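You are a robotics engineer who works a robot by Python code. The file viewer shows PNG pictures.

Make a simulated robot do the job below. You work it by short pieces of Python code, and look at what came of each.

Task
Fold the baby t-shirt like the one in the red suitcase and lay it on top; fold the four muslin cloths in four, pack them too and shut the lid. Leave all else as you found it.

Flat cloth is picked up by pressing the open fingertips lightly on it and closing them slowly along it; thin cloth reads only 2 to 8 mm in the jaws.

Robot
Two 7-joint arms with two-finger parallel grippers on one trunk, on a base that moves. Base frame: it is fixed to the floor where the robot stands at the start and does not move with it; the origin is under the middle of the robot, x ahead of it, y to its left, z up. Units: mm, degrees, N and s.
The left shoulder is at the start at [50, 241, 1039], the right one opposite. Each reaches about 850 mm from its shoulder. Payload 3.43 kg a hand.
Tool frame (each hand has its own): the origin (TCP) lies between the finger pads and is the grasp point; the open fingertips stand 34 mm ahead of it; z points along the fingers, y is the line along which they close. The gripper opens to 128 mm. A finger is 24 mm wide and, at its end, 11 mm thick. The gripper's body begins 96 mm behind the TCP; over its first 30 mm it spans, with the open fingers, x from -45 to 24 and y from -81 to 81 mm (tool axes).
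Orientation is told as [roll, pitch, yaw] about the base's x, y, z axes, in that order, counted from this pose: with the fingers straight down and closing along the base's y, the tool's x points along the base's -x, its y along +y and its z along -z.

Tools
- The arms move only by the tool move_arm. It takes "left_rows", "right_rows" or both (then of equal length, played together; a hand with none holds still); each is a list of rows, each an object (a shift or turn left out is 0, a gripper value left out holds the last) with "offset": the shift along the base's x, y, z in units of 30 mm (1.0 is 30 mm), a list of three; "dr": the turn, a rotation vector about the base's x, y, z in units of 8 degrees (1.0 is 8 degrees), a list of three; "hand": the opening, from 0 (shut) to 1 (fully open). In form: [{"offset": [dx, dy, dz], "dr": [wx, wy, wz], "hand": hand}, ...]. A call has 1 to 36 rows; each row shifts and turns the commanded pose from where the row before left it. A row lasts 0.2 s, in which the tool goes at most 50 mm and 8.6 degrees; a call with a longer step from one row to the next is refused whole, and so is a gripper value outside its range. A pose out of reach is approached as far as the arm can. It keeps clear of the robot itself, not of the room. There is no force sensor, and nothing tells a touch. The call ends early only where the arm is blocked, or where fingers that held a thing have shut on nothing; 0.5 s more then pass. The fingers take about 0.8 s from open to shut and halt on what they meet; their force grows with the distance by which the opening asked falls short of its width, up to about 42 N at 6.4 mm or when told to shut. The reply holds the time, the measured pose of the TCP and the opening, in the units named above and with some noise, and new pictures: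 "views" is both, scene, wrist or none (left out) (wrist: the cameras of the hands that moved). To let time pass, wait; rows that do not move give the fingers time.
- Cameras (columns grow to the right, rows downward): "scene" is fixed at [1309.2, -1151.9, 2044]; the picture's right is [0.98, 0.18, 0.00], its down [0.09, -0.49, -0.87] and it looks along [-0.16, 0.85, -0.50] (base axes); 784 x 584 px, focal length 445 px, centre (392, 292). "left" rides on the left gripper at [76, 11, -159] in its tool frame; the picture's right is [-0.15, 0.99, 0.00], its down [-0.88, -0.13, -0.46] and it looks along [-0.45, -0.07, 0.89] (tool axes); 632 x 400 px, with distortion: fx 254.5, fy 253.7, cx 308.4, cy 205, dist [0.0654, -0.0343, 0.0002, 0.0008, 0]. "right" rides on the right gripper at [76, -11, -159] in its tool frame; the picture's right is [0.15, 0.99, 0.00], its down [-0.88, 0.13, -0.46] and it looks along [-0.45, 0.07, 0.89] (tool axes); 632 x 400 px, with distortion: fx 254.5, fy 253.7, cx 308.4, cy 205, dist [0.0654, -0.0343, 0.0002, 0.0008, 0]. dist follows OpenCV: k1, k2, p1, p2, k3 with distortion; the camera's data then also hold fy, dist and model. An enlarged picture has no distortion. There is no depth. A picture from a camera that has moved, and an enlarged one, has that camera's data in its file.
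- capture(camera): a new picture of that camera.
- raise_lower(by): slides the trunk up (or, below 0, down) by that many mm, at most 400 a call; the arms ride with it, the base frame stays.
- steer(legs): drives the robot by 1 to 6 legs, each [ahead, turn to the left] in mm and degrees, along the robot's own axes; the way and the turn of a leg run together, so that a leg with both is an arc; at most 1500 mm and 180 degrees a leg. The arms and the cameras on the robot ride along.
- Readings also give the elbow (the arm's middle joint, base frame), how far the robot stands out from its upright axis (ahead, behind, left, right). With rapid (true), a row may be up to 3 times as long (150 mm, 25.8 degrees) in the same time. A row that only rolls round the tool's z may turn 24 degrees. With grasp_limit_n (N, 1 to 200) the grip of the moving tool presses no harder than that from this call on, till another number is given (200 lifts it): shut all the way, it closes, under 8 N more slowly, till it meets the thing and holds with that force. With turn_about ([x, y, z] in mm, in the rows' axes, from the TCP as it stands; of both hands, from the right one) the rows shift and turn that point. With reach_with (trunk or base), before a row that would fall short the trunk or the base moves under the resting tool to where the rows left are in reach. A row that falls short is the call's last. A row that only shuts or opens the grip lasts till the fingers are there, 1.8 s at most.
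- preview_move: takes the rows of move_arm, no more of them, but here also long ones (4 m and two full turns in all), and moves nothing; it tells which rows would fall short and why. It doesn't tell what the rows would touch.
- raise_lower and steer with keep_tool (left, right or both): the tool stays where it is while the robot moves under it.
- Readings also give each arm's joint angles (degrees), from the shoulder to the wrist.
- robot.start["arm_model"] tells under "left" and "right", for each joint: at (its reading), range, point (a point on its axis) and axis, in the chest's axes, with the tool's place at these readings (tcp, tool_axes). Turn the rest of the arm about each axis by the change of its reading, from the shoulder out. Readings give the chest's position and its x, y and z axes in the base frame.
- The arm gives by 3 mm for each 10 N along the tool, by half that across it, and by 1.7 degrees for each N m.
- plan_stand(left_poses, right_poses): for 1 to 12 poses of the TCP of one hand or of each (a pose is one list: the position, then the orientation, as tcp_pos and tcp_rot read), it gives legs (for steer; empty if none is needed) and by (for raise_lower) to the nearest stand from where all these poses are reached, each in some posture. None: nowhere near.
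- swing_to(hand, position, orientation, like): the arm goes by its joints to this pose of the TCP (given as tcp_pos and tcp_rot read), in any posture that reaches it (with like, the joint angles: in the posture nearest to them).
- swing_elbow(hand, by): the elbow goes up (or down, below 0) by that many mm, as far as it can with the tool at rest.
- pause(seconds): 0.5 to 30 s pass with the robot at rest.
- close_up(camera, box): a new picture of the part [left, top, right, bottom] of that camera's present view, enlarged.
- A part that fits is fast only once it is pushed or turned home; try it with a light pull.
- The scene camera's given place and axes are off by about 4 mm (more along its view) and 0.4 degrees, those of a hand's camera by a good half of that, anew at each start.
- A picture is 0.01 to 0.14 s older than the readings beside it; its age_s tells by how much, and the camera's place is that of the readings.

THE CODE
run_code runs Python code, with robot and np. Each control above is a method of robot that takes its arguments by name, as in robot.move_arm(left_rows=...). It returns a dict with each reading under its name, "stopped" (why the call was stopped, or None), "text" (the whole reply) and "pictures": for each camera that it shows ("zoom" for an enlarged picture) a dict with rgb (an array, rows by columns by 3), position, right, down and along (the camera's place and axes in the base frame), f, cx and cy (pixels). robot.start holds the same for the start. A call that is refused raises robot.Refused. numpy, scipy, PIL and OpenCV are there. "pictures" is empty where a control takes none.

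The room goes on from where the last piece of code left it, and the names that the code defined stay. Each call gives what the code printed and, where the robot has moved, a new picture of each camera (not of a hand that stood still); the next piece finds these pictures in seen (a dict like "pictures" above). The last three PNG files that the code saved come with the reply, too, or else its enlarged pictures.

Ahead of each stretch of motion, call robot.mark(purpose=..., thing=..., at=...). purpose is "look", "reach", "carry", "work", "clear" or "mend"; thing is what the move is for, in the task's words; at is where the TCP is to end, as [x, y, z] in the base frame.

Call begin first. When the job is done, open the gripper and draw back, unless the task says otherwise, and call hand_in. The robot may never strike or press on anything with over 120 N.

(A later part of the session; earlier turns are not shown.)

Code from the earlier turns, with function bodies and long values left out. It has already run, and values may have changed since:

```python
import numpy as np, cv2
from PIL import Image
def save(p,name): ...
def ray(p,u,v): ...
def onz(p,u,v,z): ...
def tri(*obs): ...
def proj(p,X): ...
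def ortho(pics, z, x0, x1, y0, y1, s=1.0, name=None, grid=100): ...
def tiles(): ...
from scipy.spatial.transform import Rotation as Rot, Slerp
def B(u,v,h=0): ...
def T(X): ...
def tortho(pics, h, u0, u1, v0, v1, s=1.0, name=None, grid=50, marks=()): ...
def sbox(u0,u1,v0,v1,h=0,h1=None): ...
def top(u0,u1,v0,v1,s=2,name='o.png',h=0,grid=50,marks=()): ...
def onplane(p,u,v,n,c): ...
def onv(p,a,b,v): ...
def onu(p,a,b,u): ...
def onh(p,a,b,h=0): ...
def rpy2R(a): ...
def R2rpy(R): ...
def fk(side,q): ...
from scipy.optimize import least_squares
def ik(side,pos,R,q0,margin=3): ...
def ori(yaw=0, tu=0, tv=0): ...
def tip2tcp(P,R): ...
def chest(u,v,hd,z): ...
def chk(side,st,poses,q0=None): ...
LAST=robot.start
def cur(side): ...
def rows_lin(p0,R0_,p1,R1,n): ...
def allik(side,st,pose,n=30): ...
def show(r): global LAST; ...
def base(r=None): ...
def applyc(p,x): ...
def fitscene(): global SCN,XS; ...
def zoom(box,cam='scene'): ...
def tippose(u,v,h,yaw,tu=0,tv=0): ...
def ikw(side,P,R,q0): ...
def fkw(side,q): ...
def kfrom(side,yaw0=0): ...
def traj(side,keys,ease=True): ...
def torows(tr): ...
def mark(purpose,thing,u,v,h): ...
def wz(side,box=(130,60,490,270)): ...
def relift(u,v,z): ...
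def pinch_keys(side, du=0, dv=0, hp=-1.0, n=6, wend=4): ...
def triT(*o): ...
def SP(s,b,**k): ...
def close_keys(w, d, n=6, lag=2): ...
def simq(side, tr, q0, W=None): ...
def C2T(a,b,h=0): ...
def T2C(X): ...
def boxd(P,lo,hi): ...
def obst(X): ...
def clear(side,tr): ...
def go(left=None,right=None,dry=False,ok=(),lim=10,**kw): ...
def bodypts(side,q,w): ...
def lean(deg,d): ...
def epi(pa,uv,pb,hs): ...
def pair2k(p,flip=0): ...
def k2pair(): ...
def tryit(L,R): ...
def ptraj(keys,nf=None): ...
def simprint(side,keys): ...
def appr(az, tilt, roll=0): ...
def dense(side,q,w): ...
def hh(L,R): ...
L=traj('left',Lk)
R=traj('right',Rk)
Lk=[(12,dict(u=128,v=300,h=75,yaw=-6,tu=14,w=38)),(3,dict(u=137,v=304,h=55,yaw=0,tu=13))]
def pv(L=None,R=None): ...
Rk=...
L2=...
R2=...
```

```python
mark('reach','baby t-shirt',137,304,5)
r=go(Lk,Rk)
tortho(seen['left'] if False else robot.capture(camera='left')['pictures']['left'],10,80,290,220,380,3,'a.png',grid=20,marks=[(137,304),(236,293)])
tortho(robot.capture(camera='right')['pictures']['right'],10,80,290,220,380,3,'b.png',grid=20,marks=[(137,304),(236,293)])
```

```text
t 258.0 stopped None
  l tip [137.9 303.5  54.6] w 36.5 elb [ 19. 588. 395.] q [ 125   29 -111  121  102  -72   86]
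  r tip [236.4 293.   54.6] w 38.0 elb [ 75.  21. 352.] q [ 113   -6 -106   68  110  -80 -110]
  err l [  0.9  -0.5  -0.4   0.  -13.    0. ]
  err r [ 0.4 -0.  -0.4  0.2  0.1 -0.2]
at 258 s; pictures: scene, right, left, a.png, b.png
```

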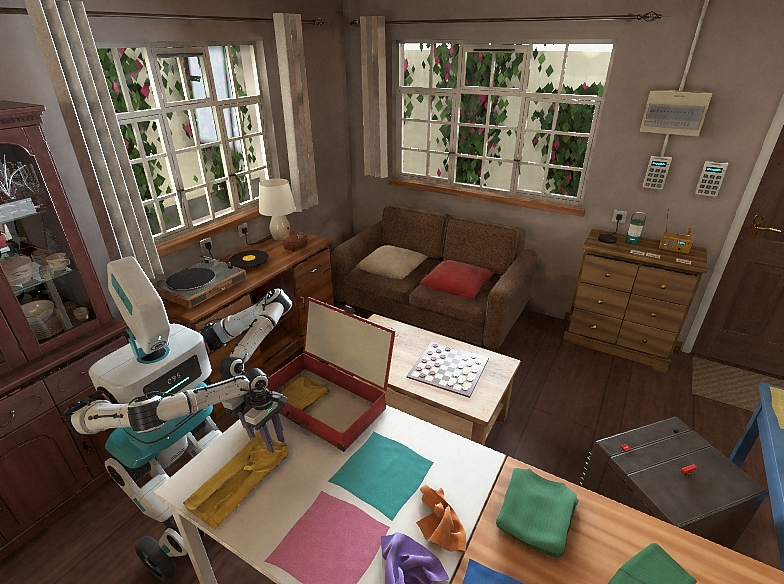

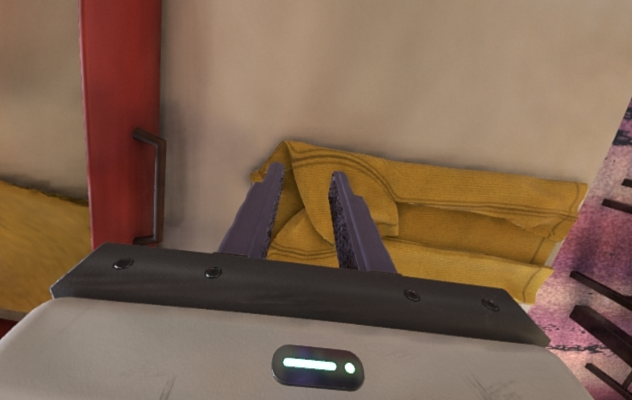

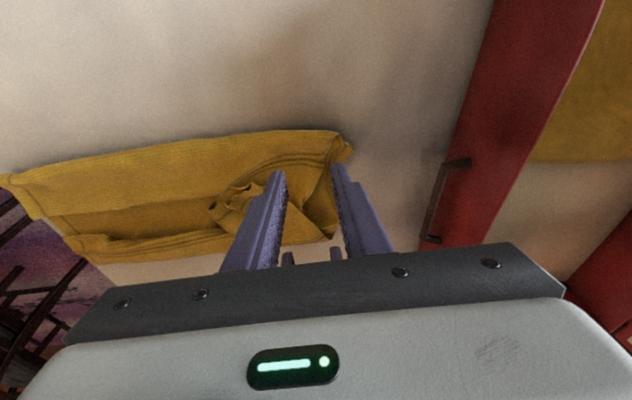

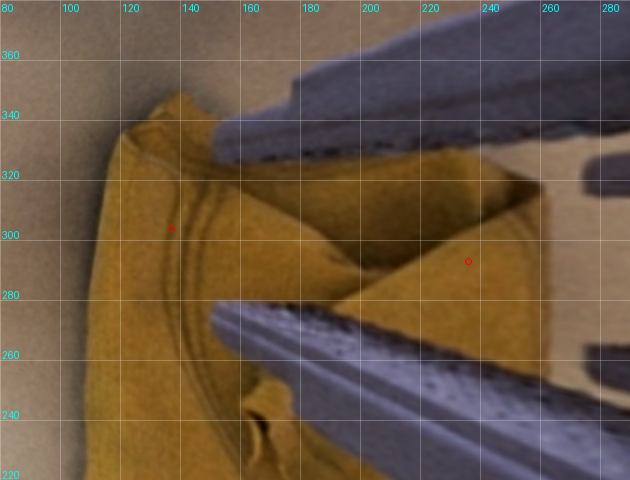

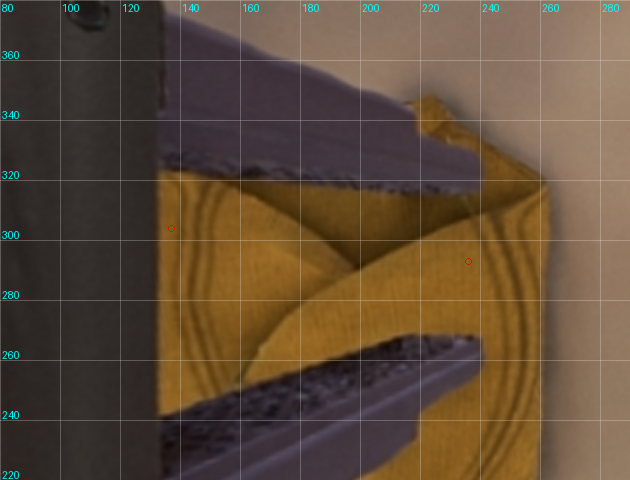

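```python
def kfrom(side,yaw0=0):
    P,R=cur(side);tip=T(P+34*R[:,2])
    s=least_squares(lambda x:Rot.from_matrix(ori(*x)@R.T).as_rotvec(),[yaw0+3,3,3])
    return np.r_[tip,s.x,LAST[side+'_gripper_width']]
print(kfrom('left',0))
Lk=[(3,dict(u=136,v=302,h=18)),(2,dict(h=4.5)),(1,dict(dh=0))]+close_keys(38,[0,-17])
Rk=[(3,dict(u=238,v=290,h=18)),(2,dict(h=3.8)),(1,dict(dh=0))]+close_keys(38,[0,-17])
r=go(Lk,Rk)
a=zoom([200,90,420,250],'left');b=zoom([200,90,420,250],'right')
Image.fromarray(np.vstack([a['rgb'],b['rgb']])).save('b.png')
top(60,420,-20,380,2.2,'a.png',8)
```

```text
[137.9 303.5  54.6   0.1  13.    0.1  36.5]
t 262.2 stopped None
  l tip [136.8 284.6   7.1] w 5.2 elb [ 41. 562. 378.] q [ 120   24 -114  121   95  -68   92]
  r tip [238.1 274.    7.1] w 3.2 elb [ 85.   2. 333.] q [ 109   -2 -110   74  107  -74 -108]
  err l [ 0.8 -0.4  1.7  0.1  0.3  0. ]
  err r [ 0.1  1.   2.4 -0.1  0.   0.2]
at 262 s; pictures: scene, right, left, b.png, a.png
```

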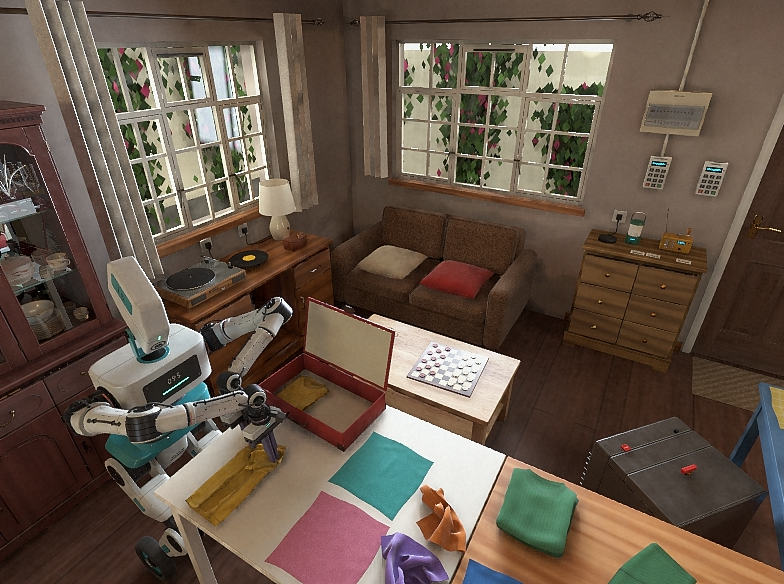

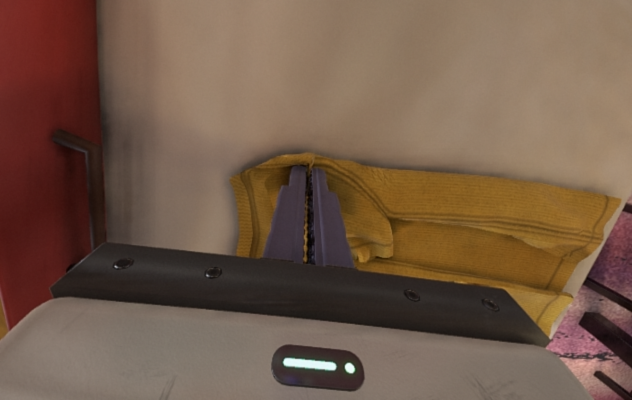

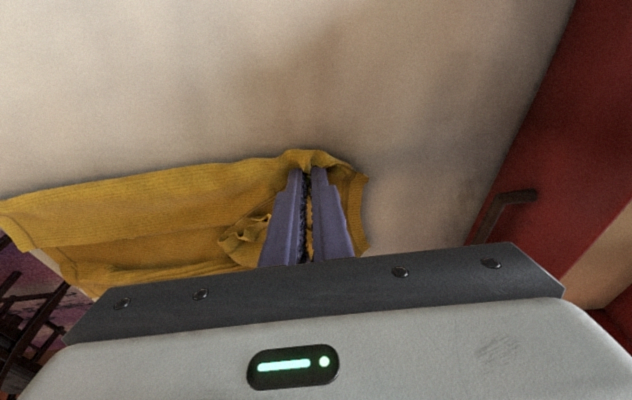

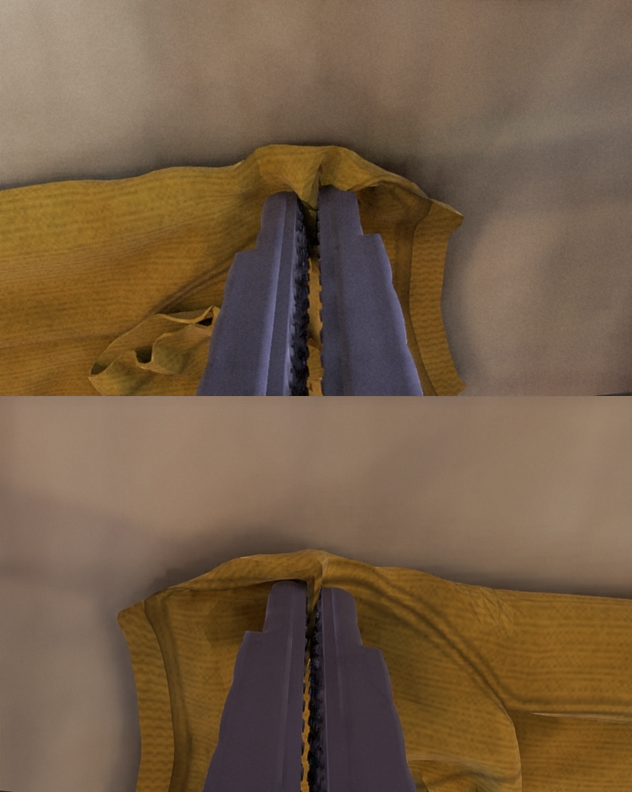

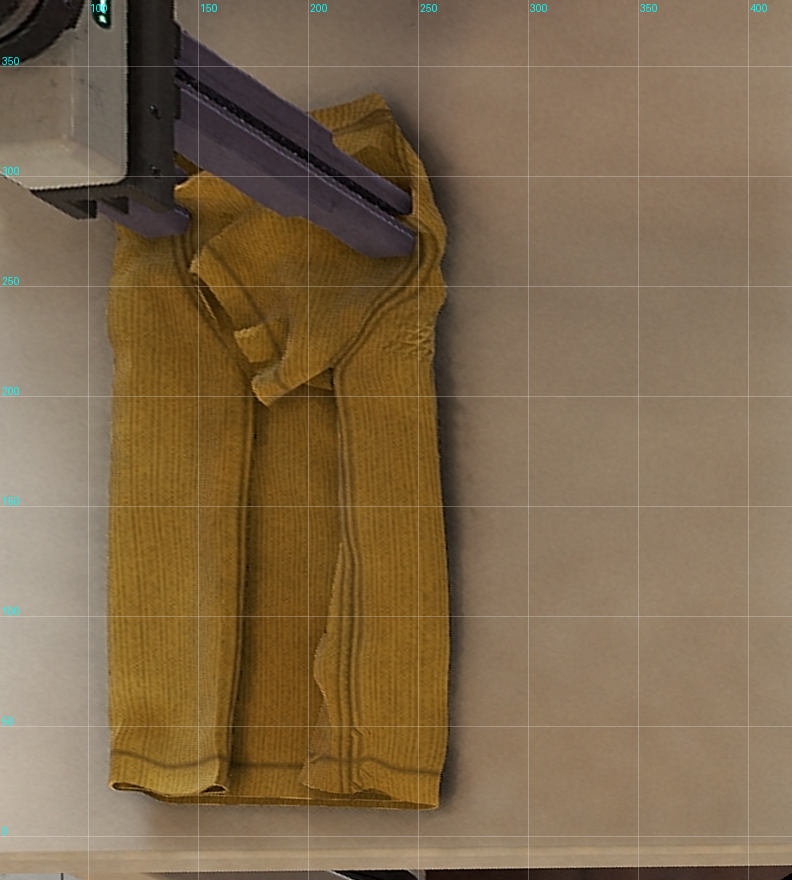

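```python
Lk=[(4,dict(v=268,h=55,tv=2)),(5,dict(v=190,h=100,tv=10)),(5,dict(v=112,h=74,tv=9)),(4,dict(v=79,h=34,tv=4))]
Rk=[(4,dict(v=259,h=52,tv=2)),(5,dict(v=190,h=92,tv=12)),(5,dict(v=120,h=70,tv=16)),(4,dict(v=89,h=34,tv=16))]
go(Lk,Rk,dry=True);hh(Lk,Rk)
mark('work','baby t-shirt',136,79,34)
r=go(Lk,Rk)
a=zoom([160,70,460,270],'left');b=zoom([160,70,460,270],'right')
Image.fromarray(np.vstack([a['rgb'],b['rgb']])).save('b.png')
top(40,340,-20,260,3,'a.png',15)
```

```text
left clearance {} end q [ 119.  -16. -106.   81.  109.  -76.   91.] elb [ 46. 349. 376.] ikerr 0
right clearance {} end q [ 110.   42. -107.  102.  106.  -66. -124.] elb [  21. -225.  316.] ikerr 0
left rows 18 max step 22 mm 2.2 deg
right rows 18 max step 20 mm 2.5 deg
PREVIEW: every row is in reach
gap [23 23 22 22 22 22 22 22 22 22 22 22 22 22 22 22 22 22 23]
t 266.3 stopped None
  l tip [137.3  77.8  34.2] w 3.5 elb [ 54. 352. 365.] q [ 116  -15 -104   81  106  -79   92]
  r tip [238.6  88.4  33.6] w 3.2 elb [  21. -224.  319.] q [ 110   42 -108  102  106  -66 -124]
  err l [ 1.3 -1.2  0.2  0.1  0.1 -0.1]
  err r [ 0.6 -0.6 -0.4 -0.2 -0.  -0.2]
at 266 s; pictures: scene, right, left, b.png, a.png
```

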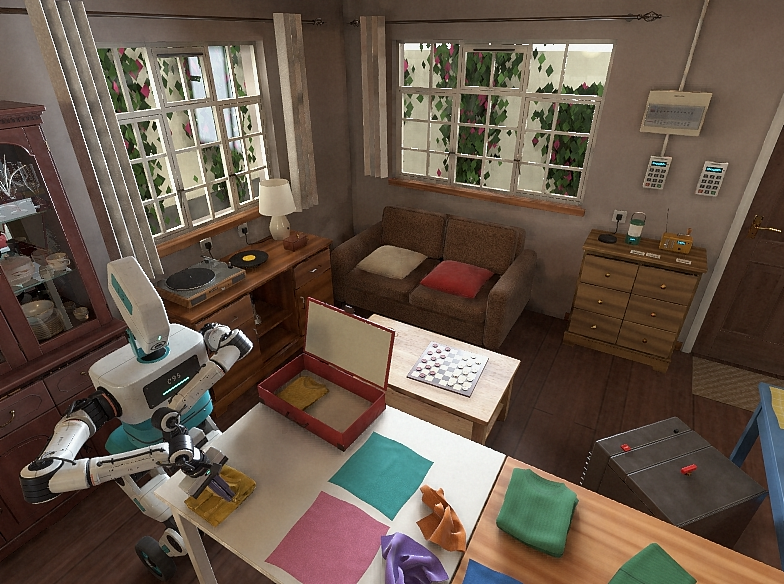

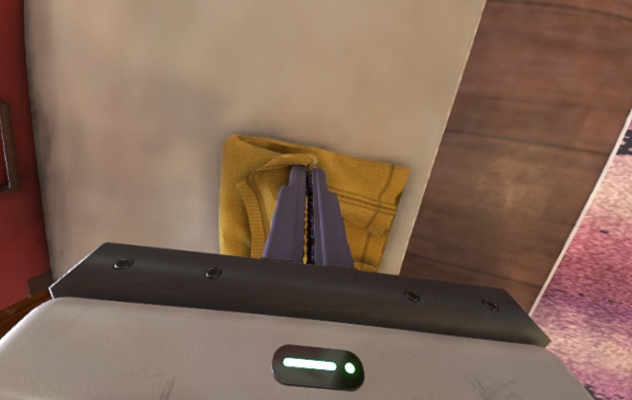

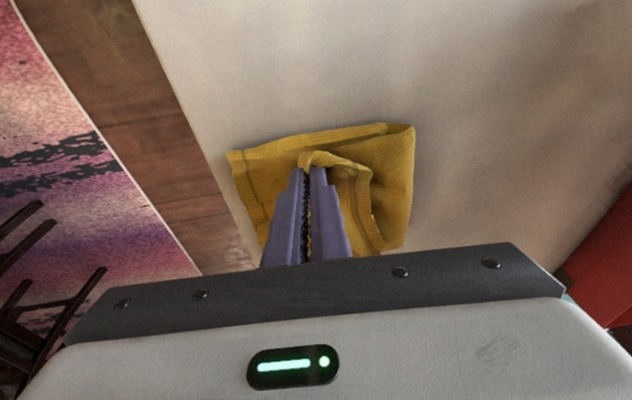

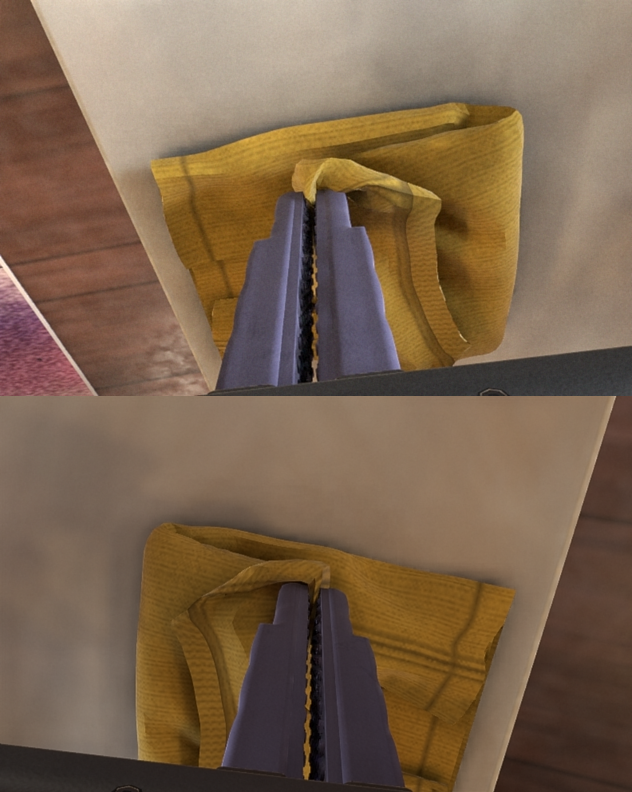

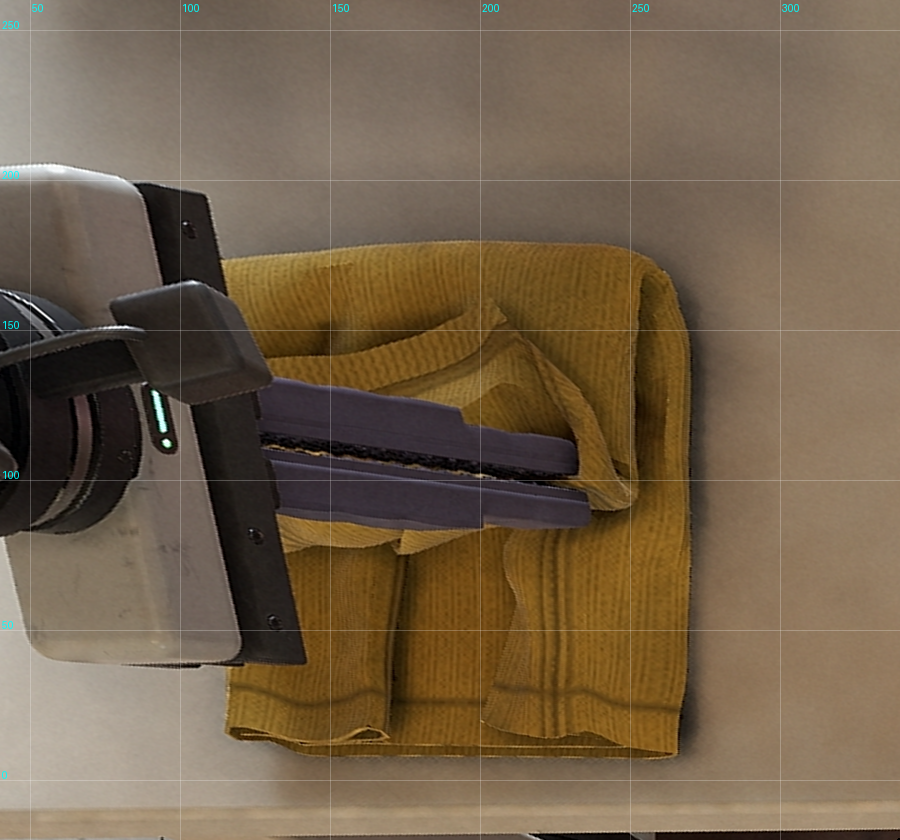

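```python
Lk=[(1,dict(h=32,tv=2)),(3,dict(w=44,h=35,tv=0))]
Rk=[(1,dict(h=32,tv=11)),(3,dict(w=44,h=35,tv=0))]
r=go(Lk,Rk)
a=zoom([160,70,460,270],'left');b=zoom([160,70,460,270],'right')
Image.fromarray(np.vstack([a['rgb'],b['rgb']])).save('b.png')
s=top(40,340,-20,260,3,'a.png',25)
```

```text
t 268.0 stopped None
  l tip [136.9  77.9  35.1] w 44.4 elb [ 58. 369. 366.] q [ 116  -12 -103   85  104  -76   94]
  r tip [238.8  88.3  35. ] w 44.1 elb [  48. -167.  350.] q [ 115   30 -111   98  103  -76 -116]
  err l [ 0.9 -1.1  0.1 -0.1  0.1  0.2]
  err r [ 0.8 -0.7  0.  -0.   0.1 -0. ]
at 268 s; pictures: scene, right, left, b.png, a.png
```

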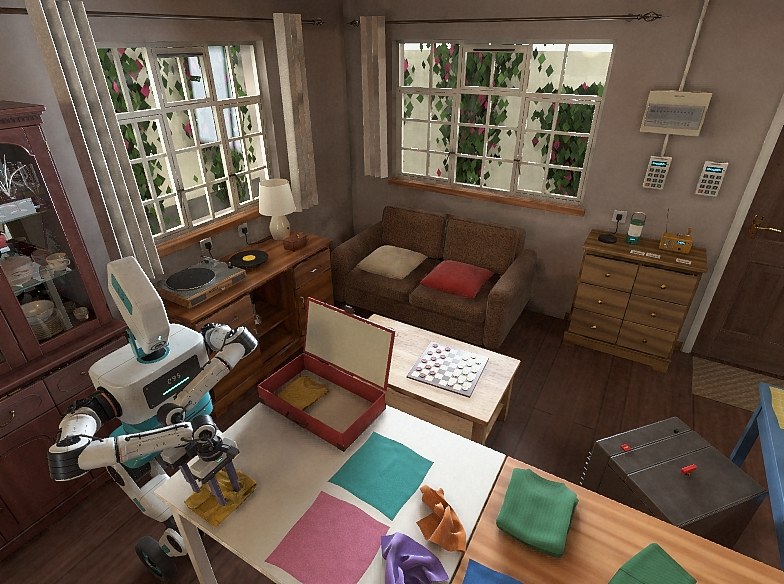

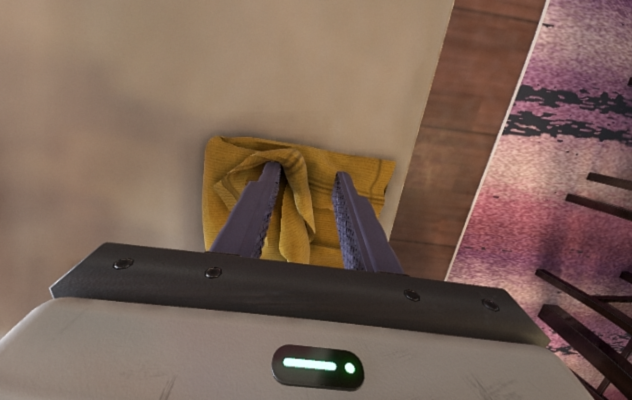

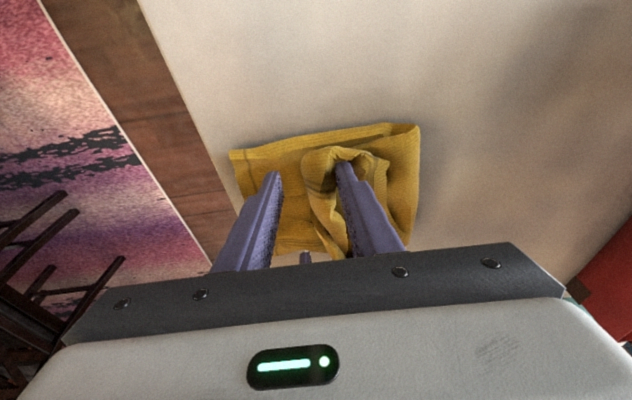

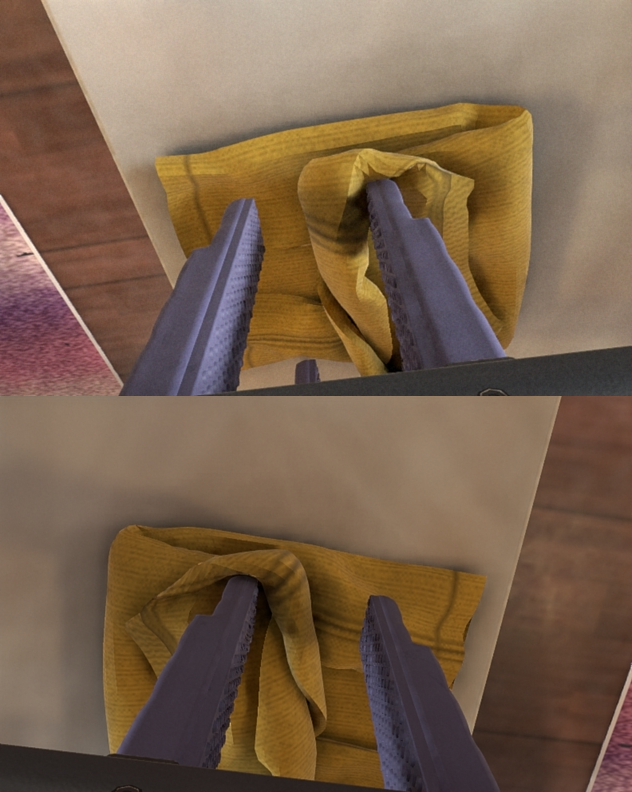

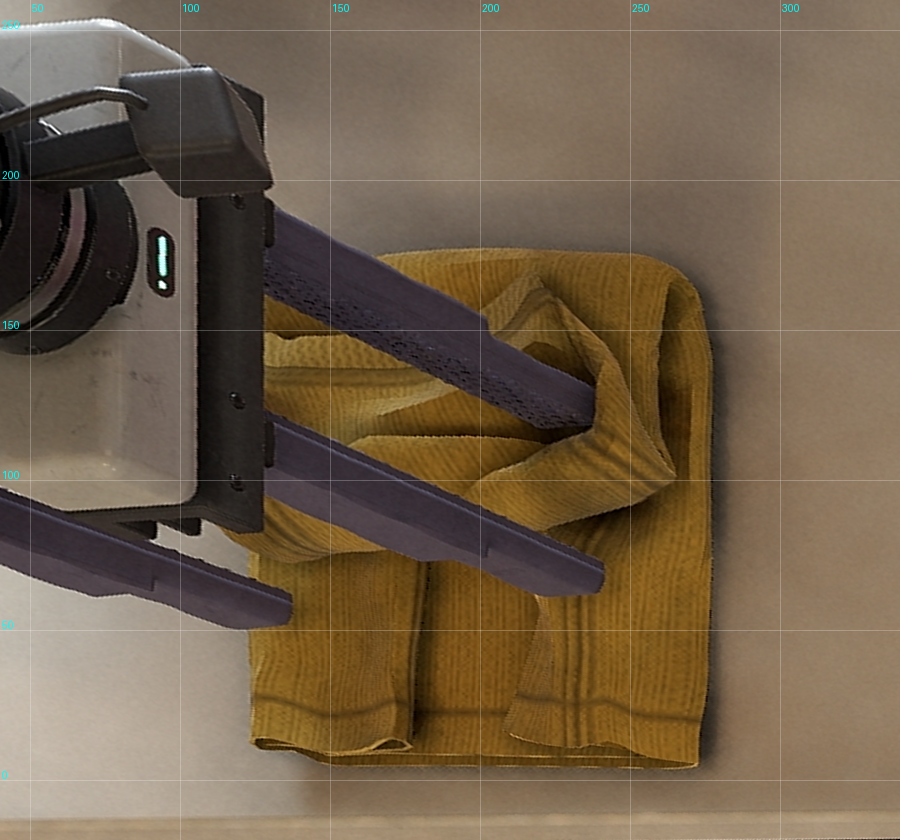

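```python
Lk=[(7,dict(v=14,h=35,tv=-9))]
Rk=[(7,dict(v=20,h=35,tv=-7))]
go(Lk,Rk,dry=True)
r=go(Lk,Rk)
a=zoom([160,70,460,270],'left');b=zoom([160,70,460,270],'right')
Image.fromarray(np.vstack([a['rgb'],b['rgb']])).save('b.png')
s=top(40,340,-40,240,3,'a.png',20)
```

```text
left clearance {} end q [ 113.  -16. -101.   80.  102.  -69.   94.] elb [ 59. 351. 352.] ikerr 0
right clearance {} end q [ 117.   34. -115.  100.  100.  -80. -119.] elb [  32. -190.  354.] ikerr 0
left rows 7 max step 12 mm 1.8 deg
right rows 7 max step 13 mm 1.4 deg
PREVIEW: every row is in reach
t 269.9 stopped None
  l tip [137.   13.7  34.9] w 44.4 elb [ 58. 350. 353.] q [ 114  -16 -102   80  102  -68   94]
  r tip [239.2  19.3  34.6] w 44.1 elb [  31. -192.  353.] q [ 117   35 -115  100  100  -80 -120]
  err l [ 1.  -0.3 -0.1  0.2  0.1  0. ]
  err r [ 1.2 -0.7 -0.4  0.   0.1  0.3]
at 270 s; pictures: scene, right, left, b.png, a.png
```

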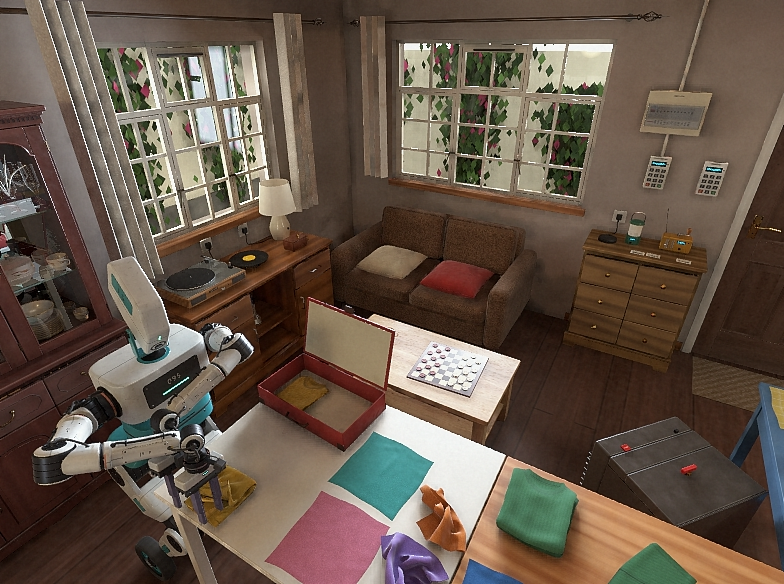

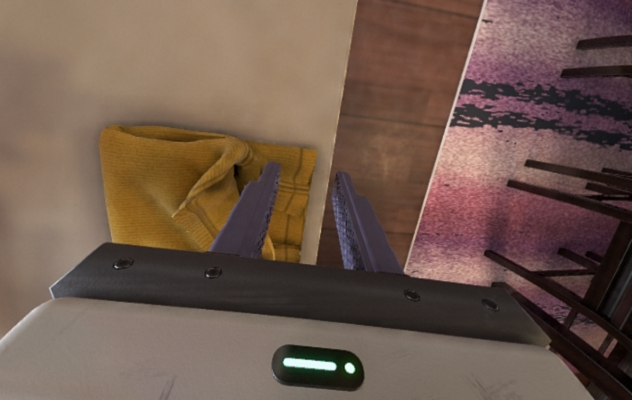

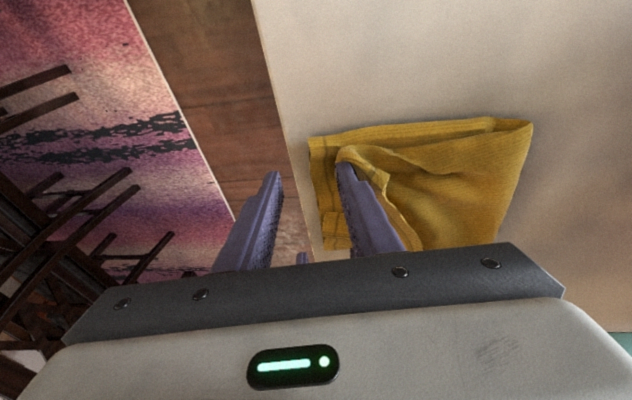

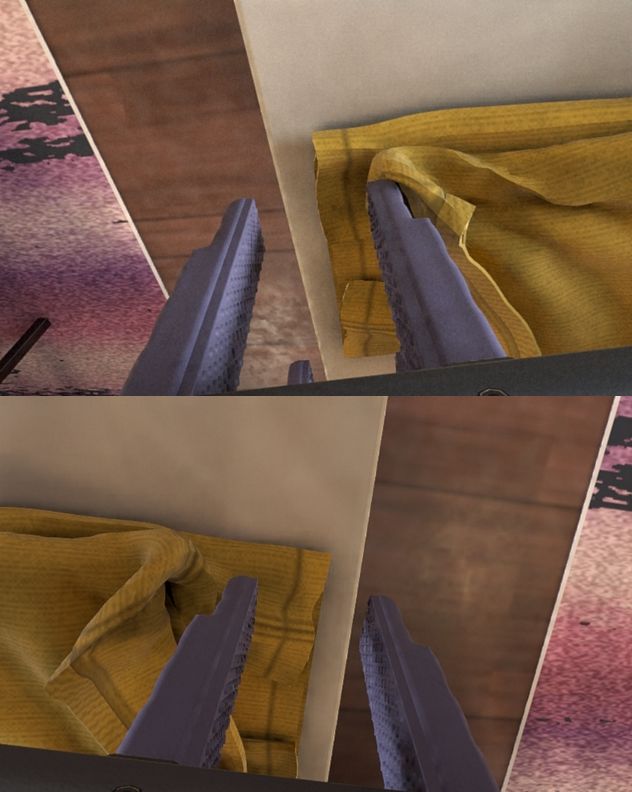

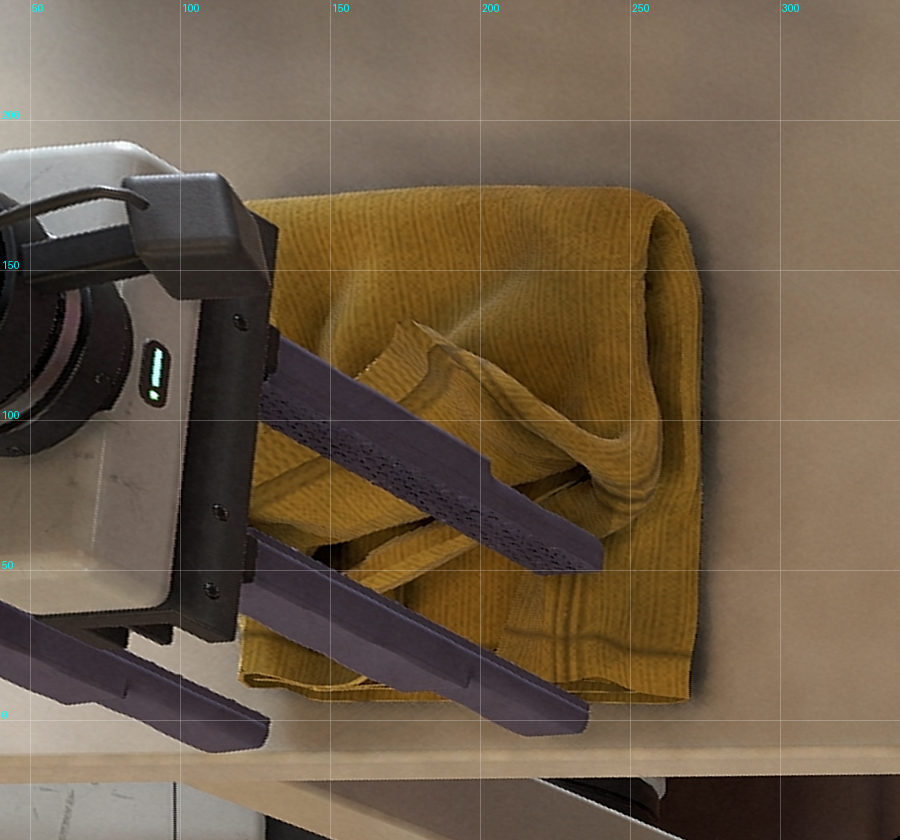

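```python
Image.fromarray(s['rgb']).save('a.png')
x=proj(s,np.array([B(175,133,20)]))[0];print(x)
print(triT((b,48,290),(s,x[0],x[1])))
a2=zoom([280,110,460,260],'left');b2=zoom([130,110,310,260],'right')
Image.fromarray(a2['rgb']).save('b.png');Image.fromarray(b2['rgb']).save('c.png')
```

```text
[446.4 207.2]
(array([220.4, 106.4,  79.8]), [0.7, 0.7])
at 270 s; pictures: a.png, b.png, c.png
```

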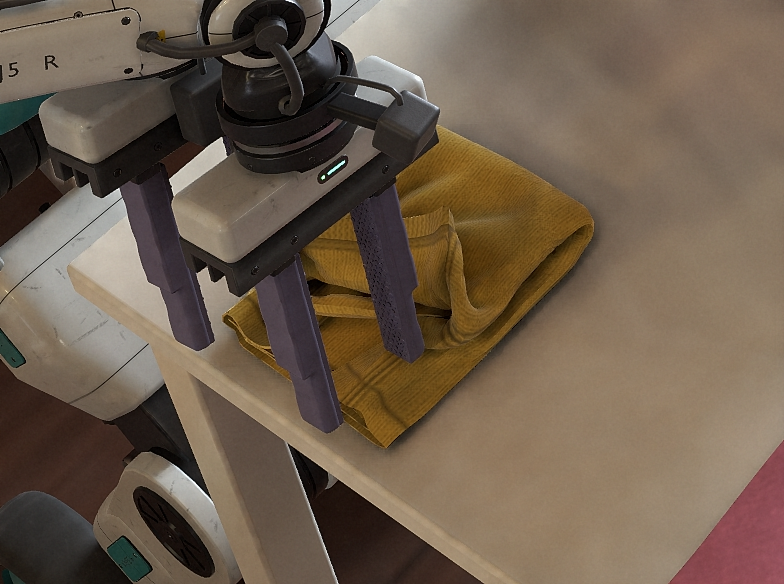

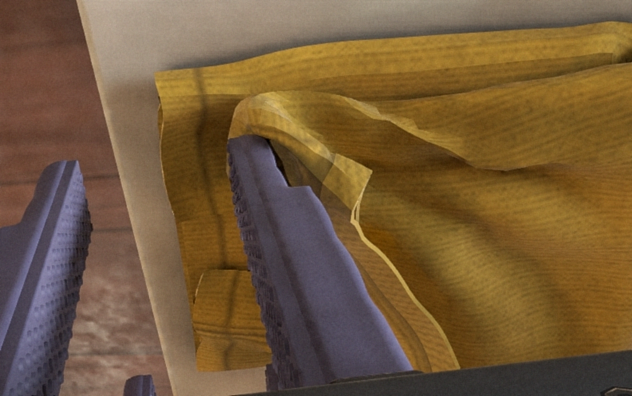

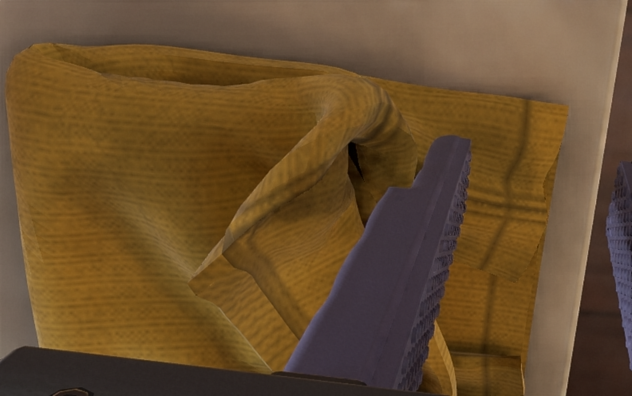

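```python
Lk=[(3,dict(v=-8,h=38,tv=-13)),(4,dict(u=118,v=-4,h=75,tv=-11)),(6,dict(u=104,v=30,h=85,tv=-4,tu=17))]
Rk=[(3,dict(u=262,v=30,h=60,tv=-4)),(5,dict(u=270,v=120,h=75,tv=0,w=10)),(5,dict(u=215,v=140,h=52,tv=0))]
go(Lk,Rk,dry=True);hh(Lk,Rk)
```

```text
left clearance {} end q [123. -17. -97.  84. 106. -76.  99.] elb [ 35. 345. 394.] ikerr 0
right clearance {} end q [ 117.   23. -109.   98.  106.  -77. -109.] elb [  56. -131.  366.] ikerr 0
left rows 13 max step 14 mm 1.8 deg
right rows 13 max step 24 mm 1.2 deg
PREVIEW: every row is in reach
gap [22 28 36 41 40 34 28 24 21 21 20 18 15 13]
at 270 s; pictures: scene
```

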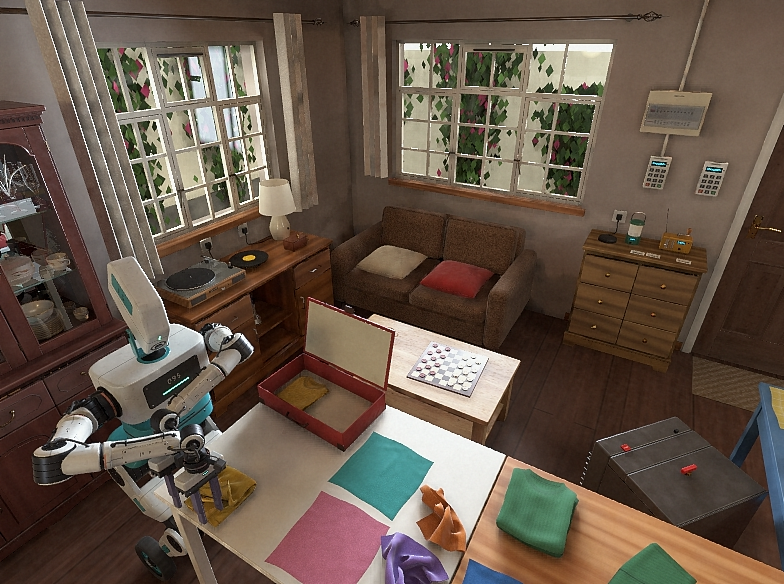

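```python
Lk=[(3,dict(v=-8,h=38,tv=-13)),(4,dict(u=116,v=-6,h=60,tv=-12)),(6,dict(u=92,v=40,h=58,tv=-4,tu=14))]
Rk=[(3,dict(u=262,v=30,h=60,tv=-4)),(5,dict(u=270,v=120,h=75,tv=0,w=10,tu=6)),(5,dict(u=215,v=140,h=54,tv=0,tu=3))]
go(Lk,Rk,dry=True);hh(Lk,Rk)
mark('work','baby t-shirt',215,140,54)
r=go(Lk,Rk)
a=zoom([160,70,460,270],'left');b=zoom([160,70,460,270],'right')
Image.fromarray(np.vstack([a['rgb'],b['rgb']])).save('b.png')
s=zoom(sbox(60,320,-30,220,20));Image.fromarray(s['rgb']).save('a.png')
```

```text
left clearance {} end q [120. -15. -99.  88. 105. -74. 101.] elb [ 44. 352. 383.] ikerr 0
right clearance {} end q [ 115.   21. -108.   92.  111.  -80. -114.] elb [  62. -124.  360.] ikerr 0
left rows 13 max step 11 mm 1.8 deg
right rows 13 max step 24 mm 1.2 deg
PREVIEW: every row is in reach
gap [22 28 36 41 41 38 35 33 33 35 36 36 35 35]
t 273.5 stopped None
  l tip [93.5 39.1 58.2] w 44.4 elb [ 59. 355. 356.] q [113 -15 -94  88  98 -80 102]
  r tip [216.5 138.8  53.6] w 10.4 elb [  61. -125.  361.] q [ 115   21 -108   92  110  -80 -114]
  err l [ 1.5 -0.9  0.2 -0.   0.1 -0.1]
  err r [ 1.5 -1.2 -0.4 -0.2  0.3  0.1]
at 273 s; pictures: scene, right, left, b.png, a.png
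```

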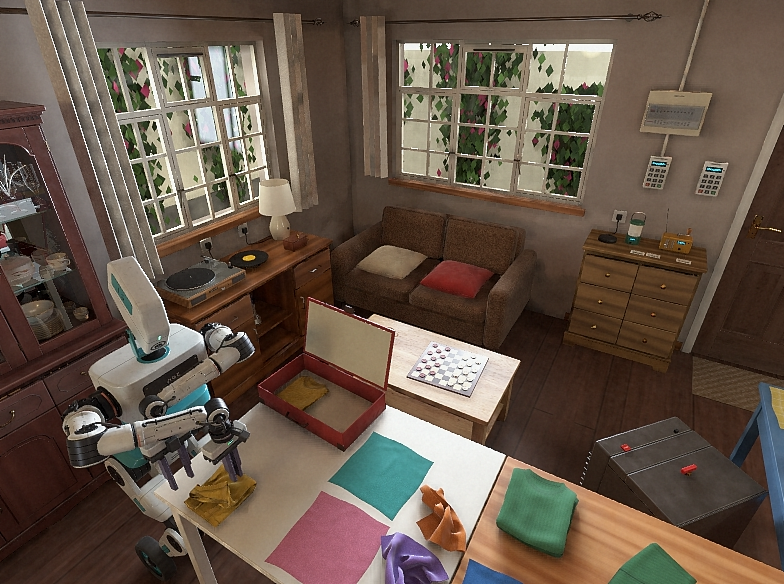

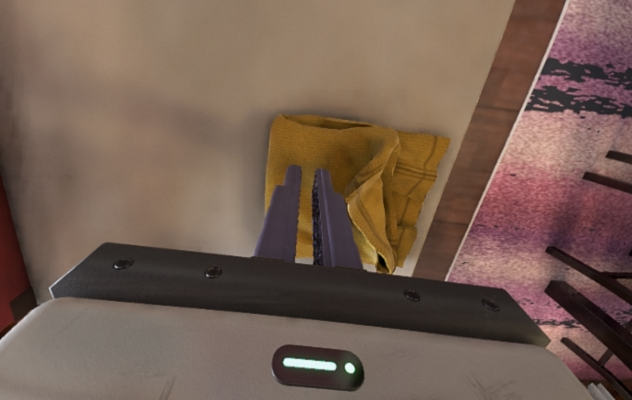

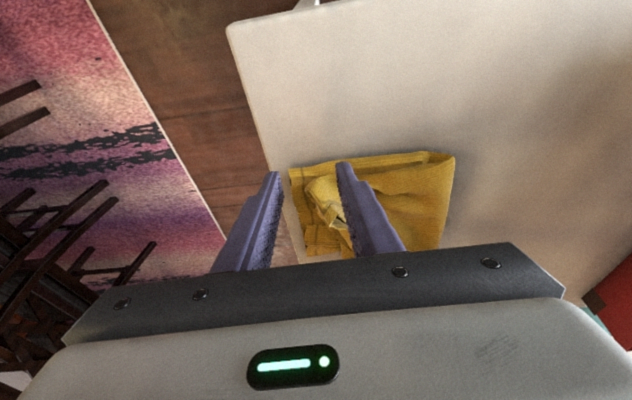

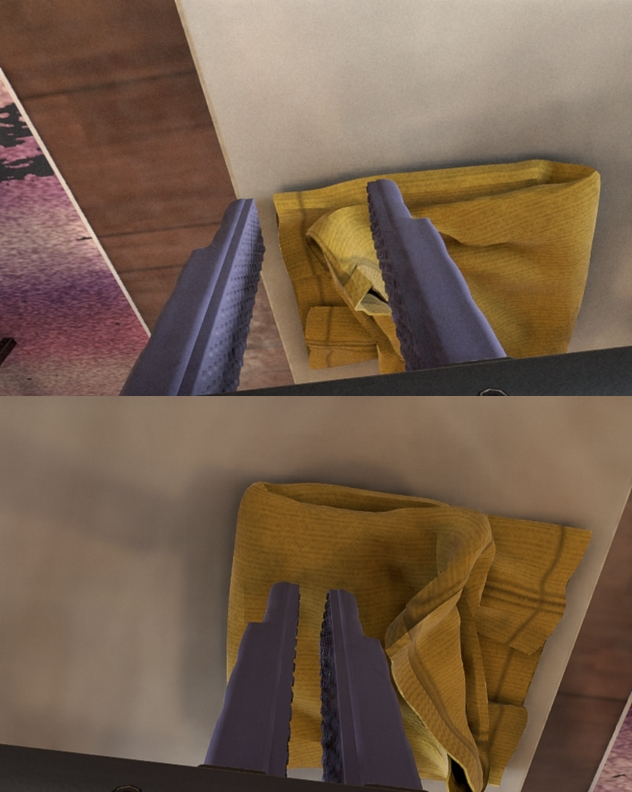

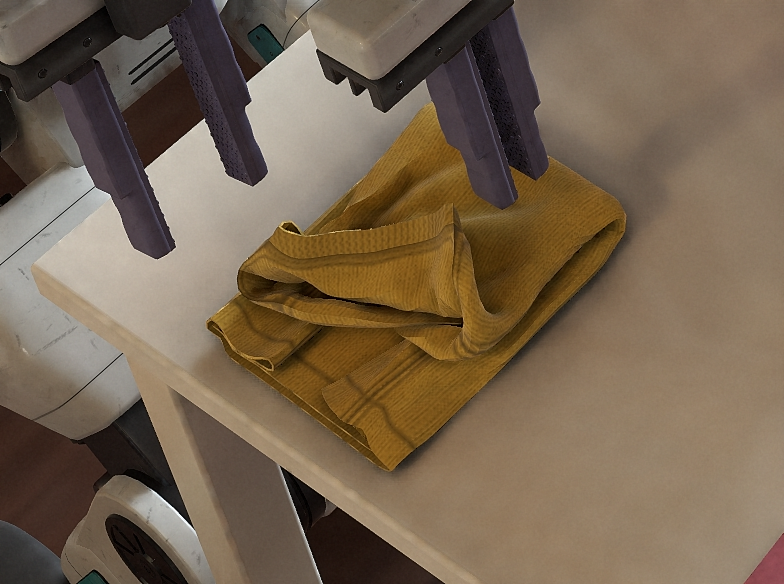

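```python
Rk=[(4,dict(u=217,v=92,h=57)),(3,dict(u=222,v=52,h=48)),(3,dict(u=224,v=22,h=37))]
hh([(10,dict(du=0))],Rk)
r=go(None,Rk)
a=zoom([160,70,460,270],'left');b=zoom([160,70,460,270],'right')
Image.fromarray(np.vstack([a['rgb'],b['rgb']])).save('b.png')
s=zoom(sbox(60,320,-30,220,20));Image.fromarray(s['rgb']).save('a.png')
```

```text
gap [35 37 40 45 50 54 60 65 66 67 67]
t 275.8 stopped None
  l tip [93.5 38.9 58.2] w 44.4 elb [ 59. 356. 355.] q [113 -15 -94  88  98 -80 102]
  r tip [224.7  20.3  36. ] w 10.4 elb [  22. -213.  338.] q [ 115   40 -111   99  106  -81 -125]
  err r [ 0.7 -1.7 -1.  -0.2  0.2  0.1]
at 276 s; pictures: scene, right, b.png, a.png
```

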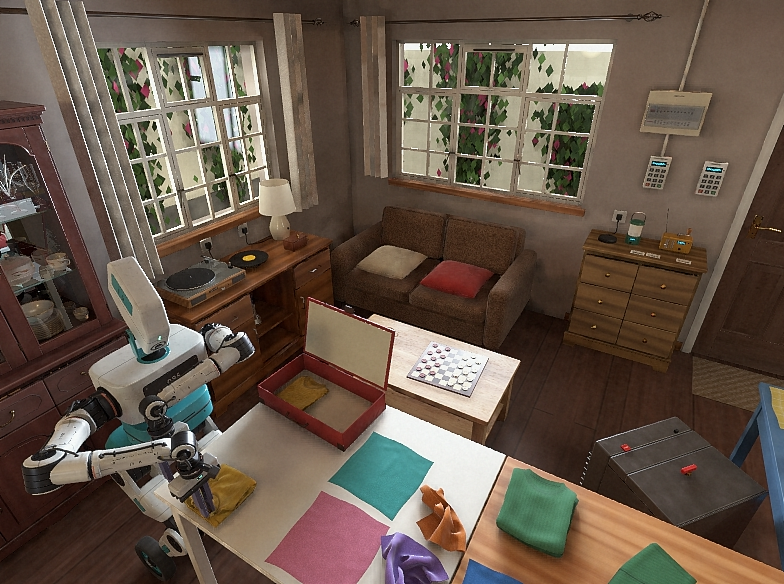

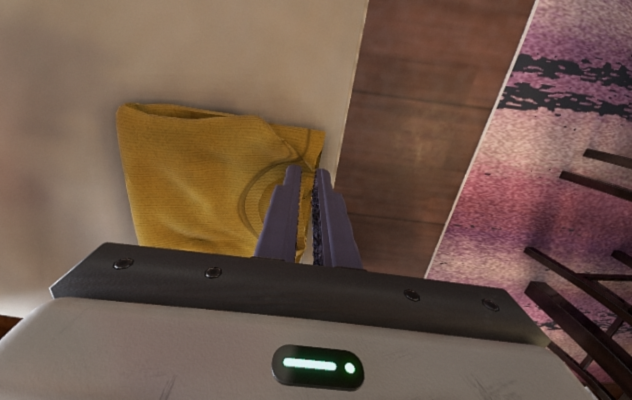

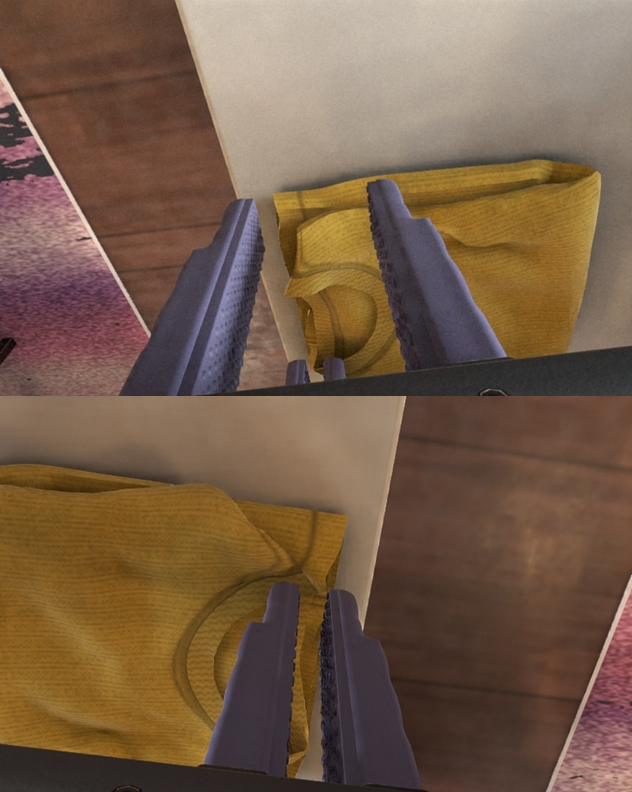

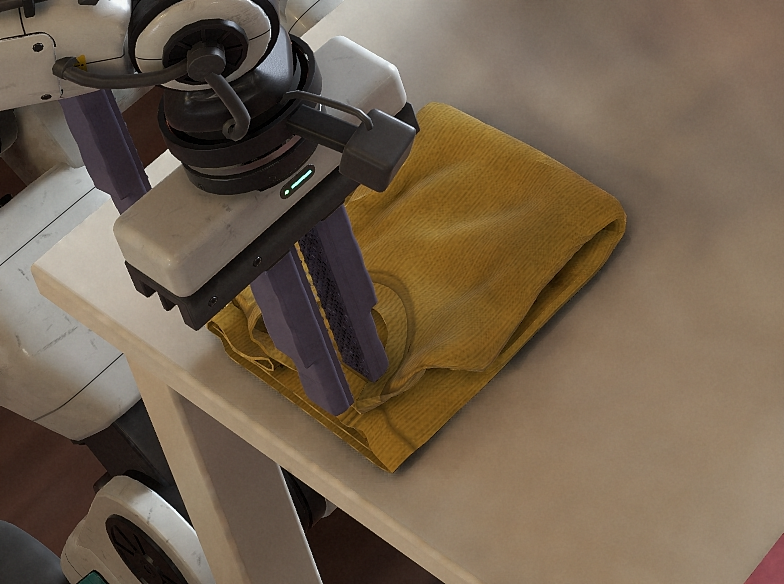

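```python
a=zoom([240,110,480,270],'left');b=zoom([100,80,360,260],'right')
tortho(a,20,90,290,-20,200,4,'a.png',grid=20);tortho(b,20,90,290,-20,200,4,'b.png',grid=20);tortho(s,20,90,290,-20,200,4,'c.png',grid=20)
```

```text
at 276 s; pictures: a.png, b.png, c.png
```

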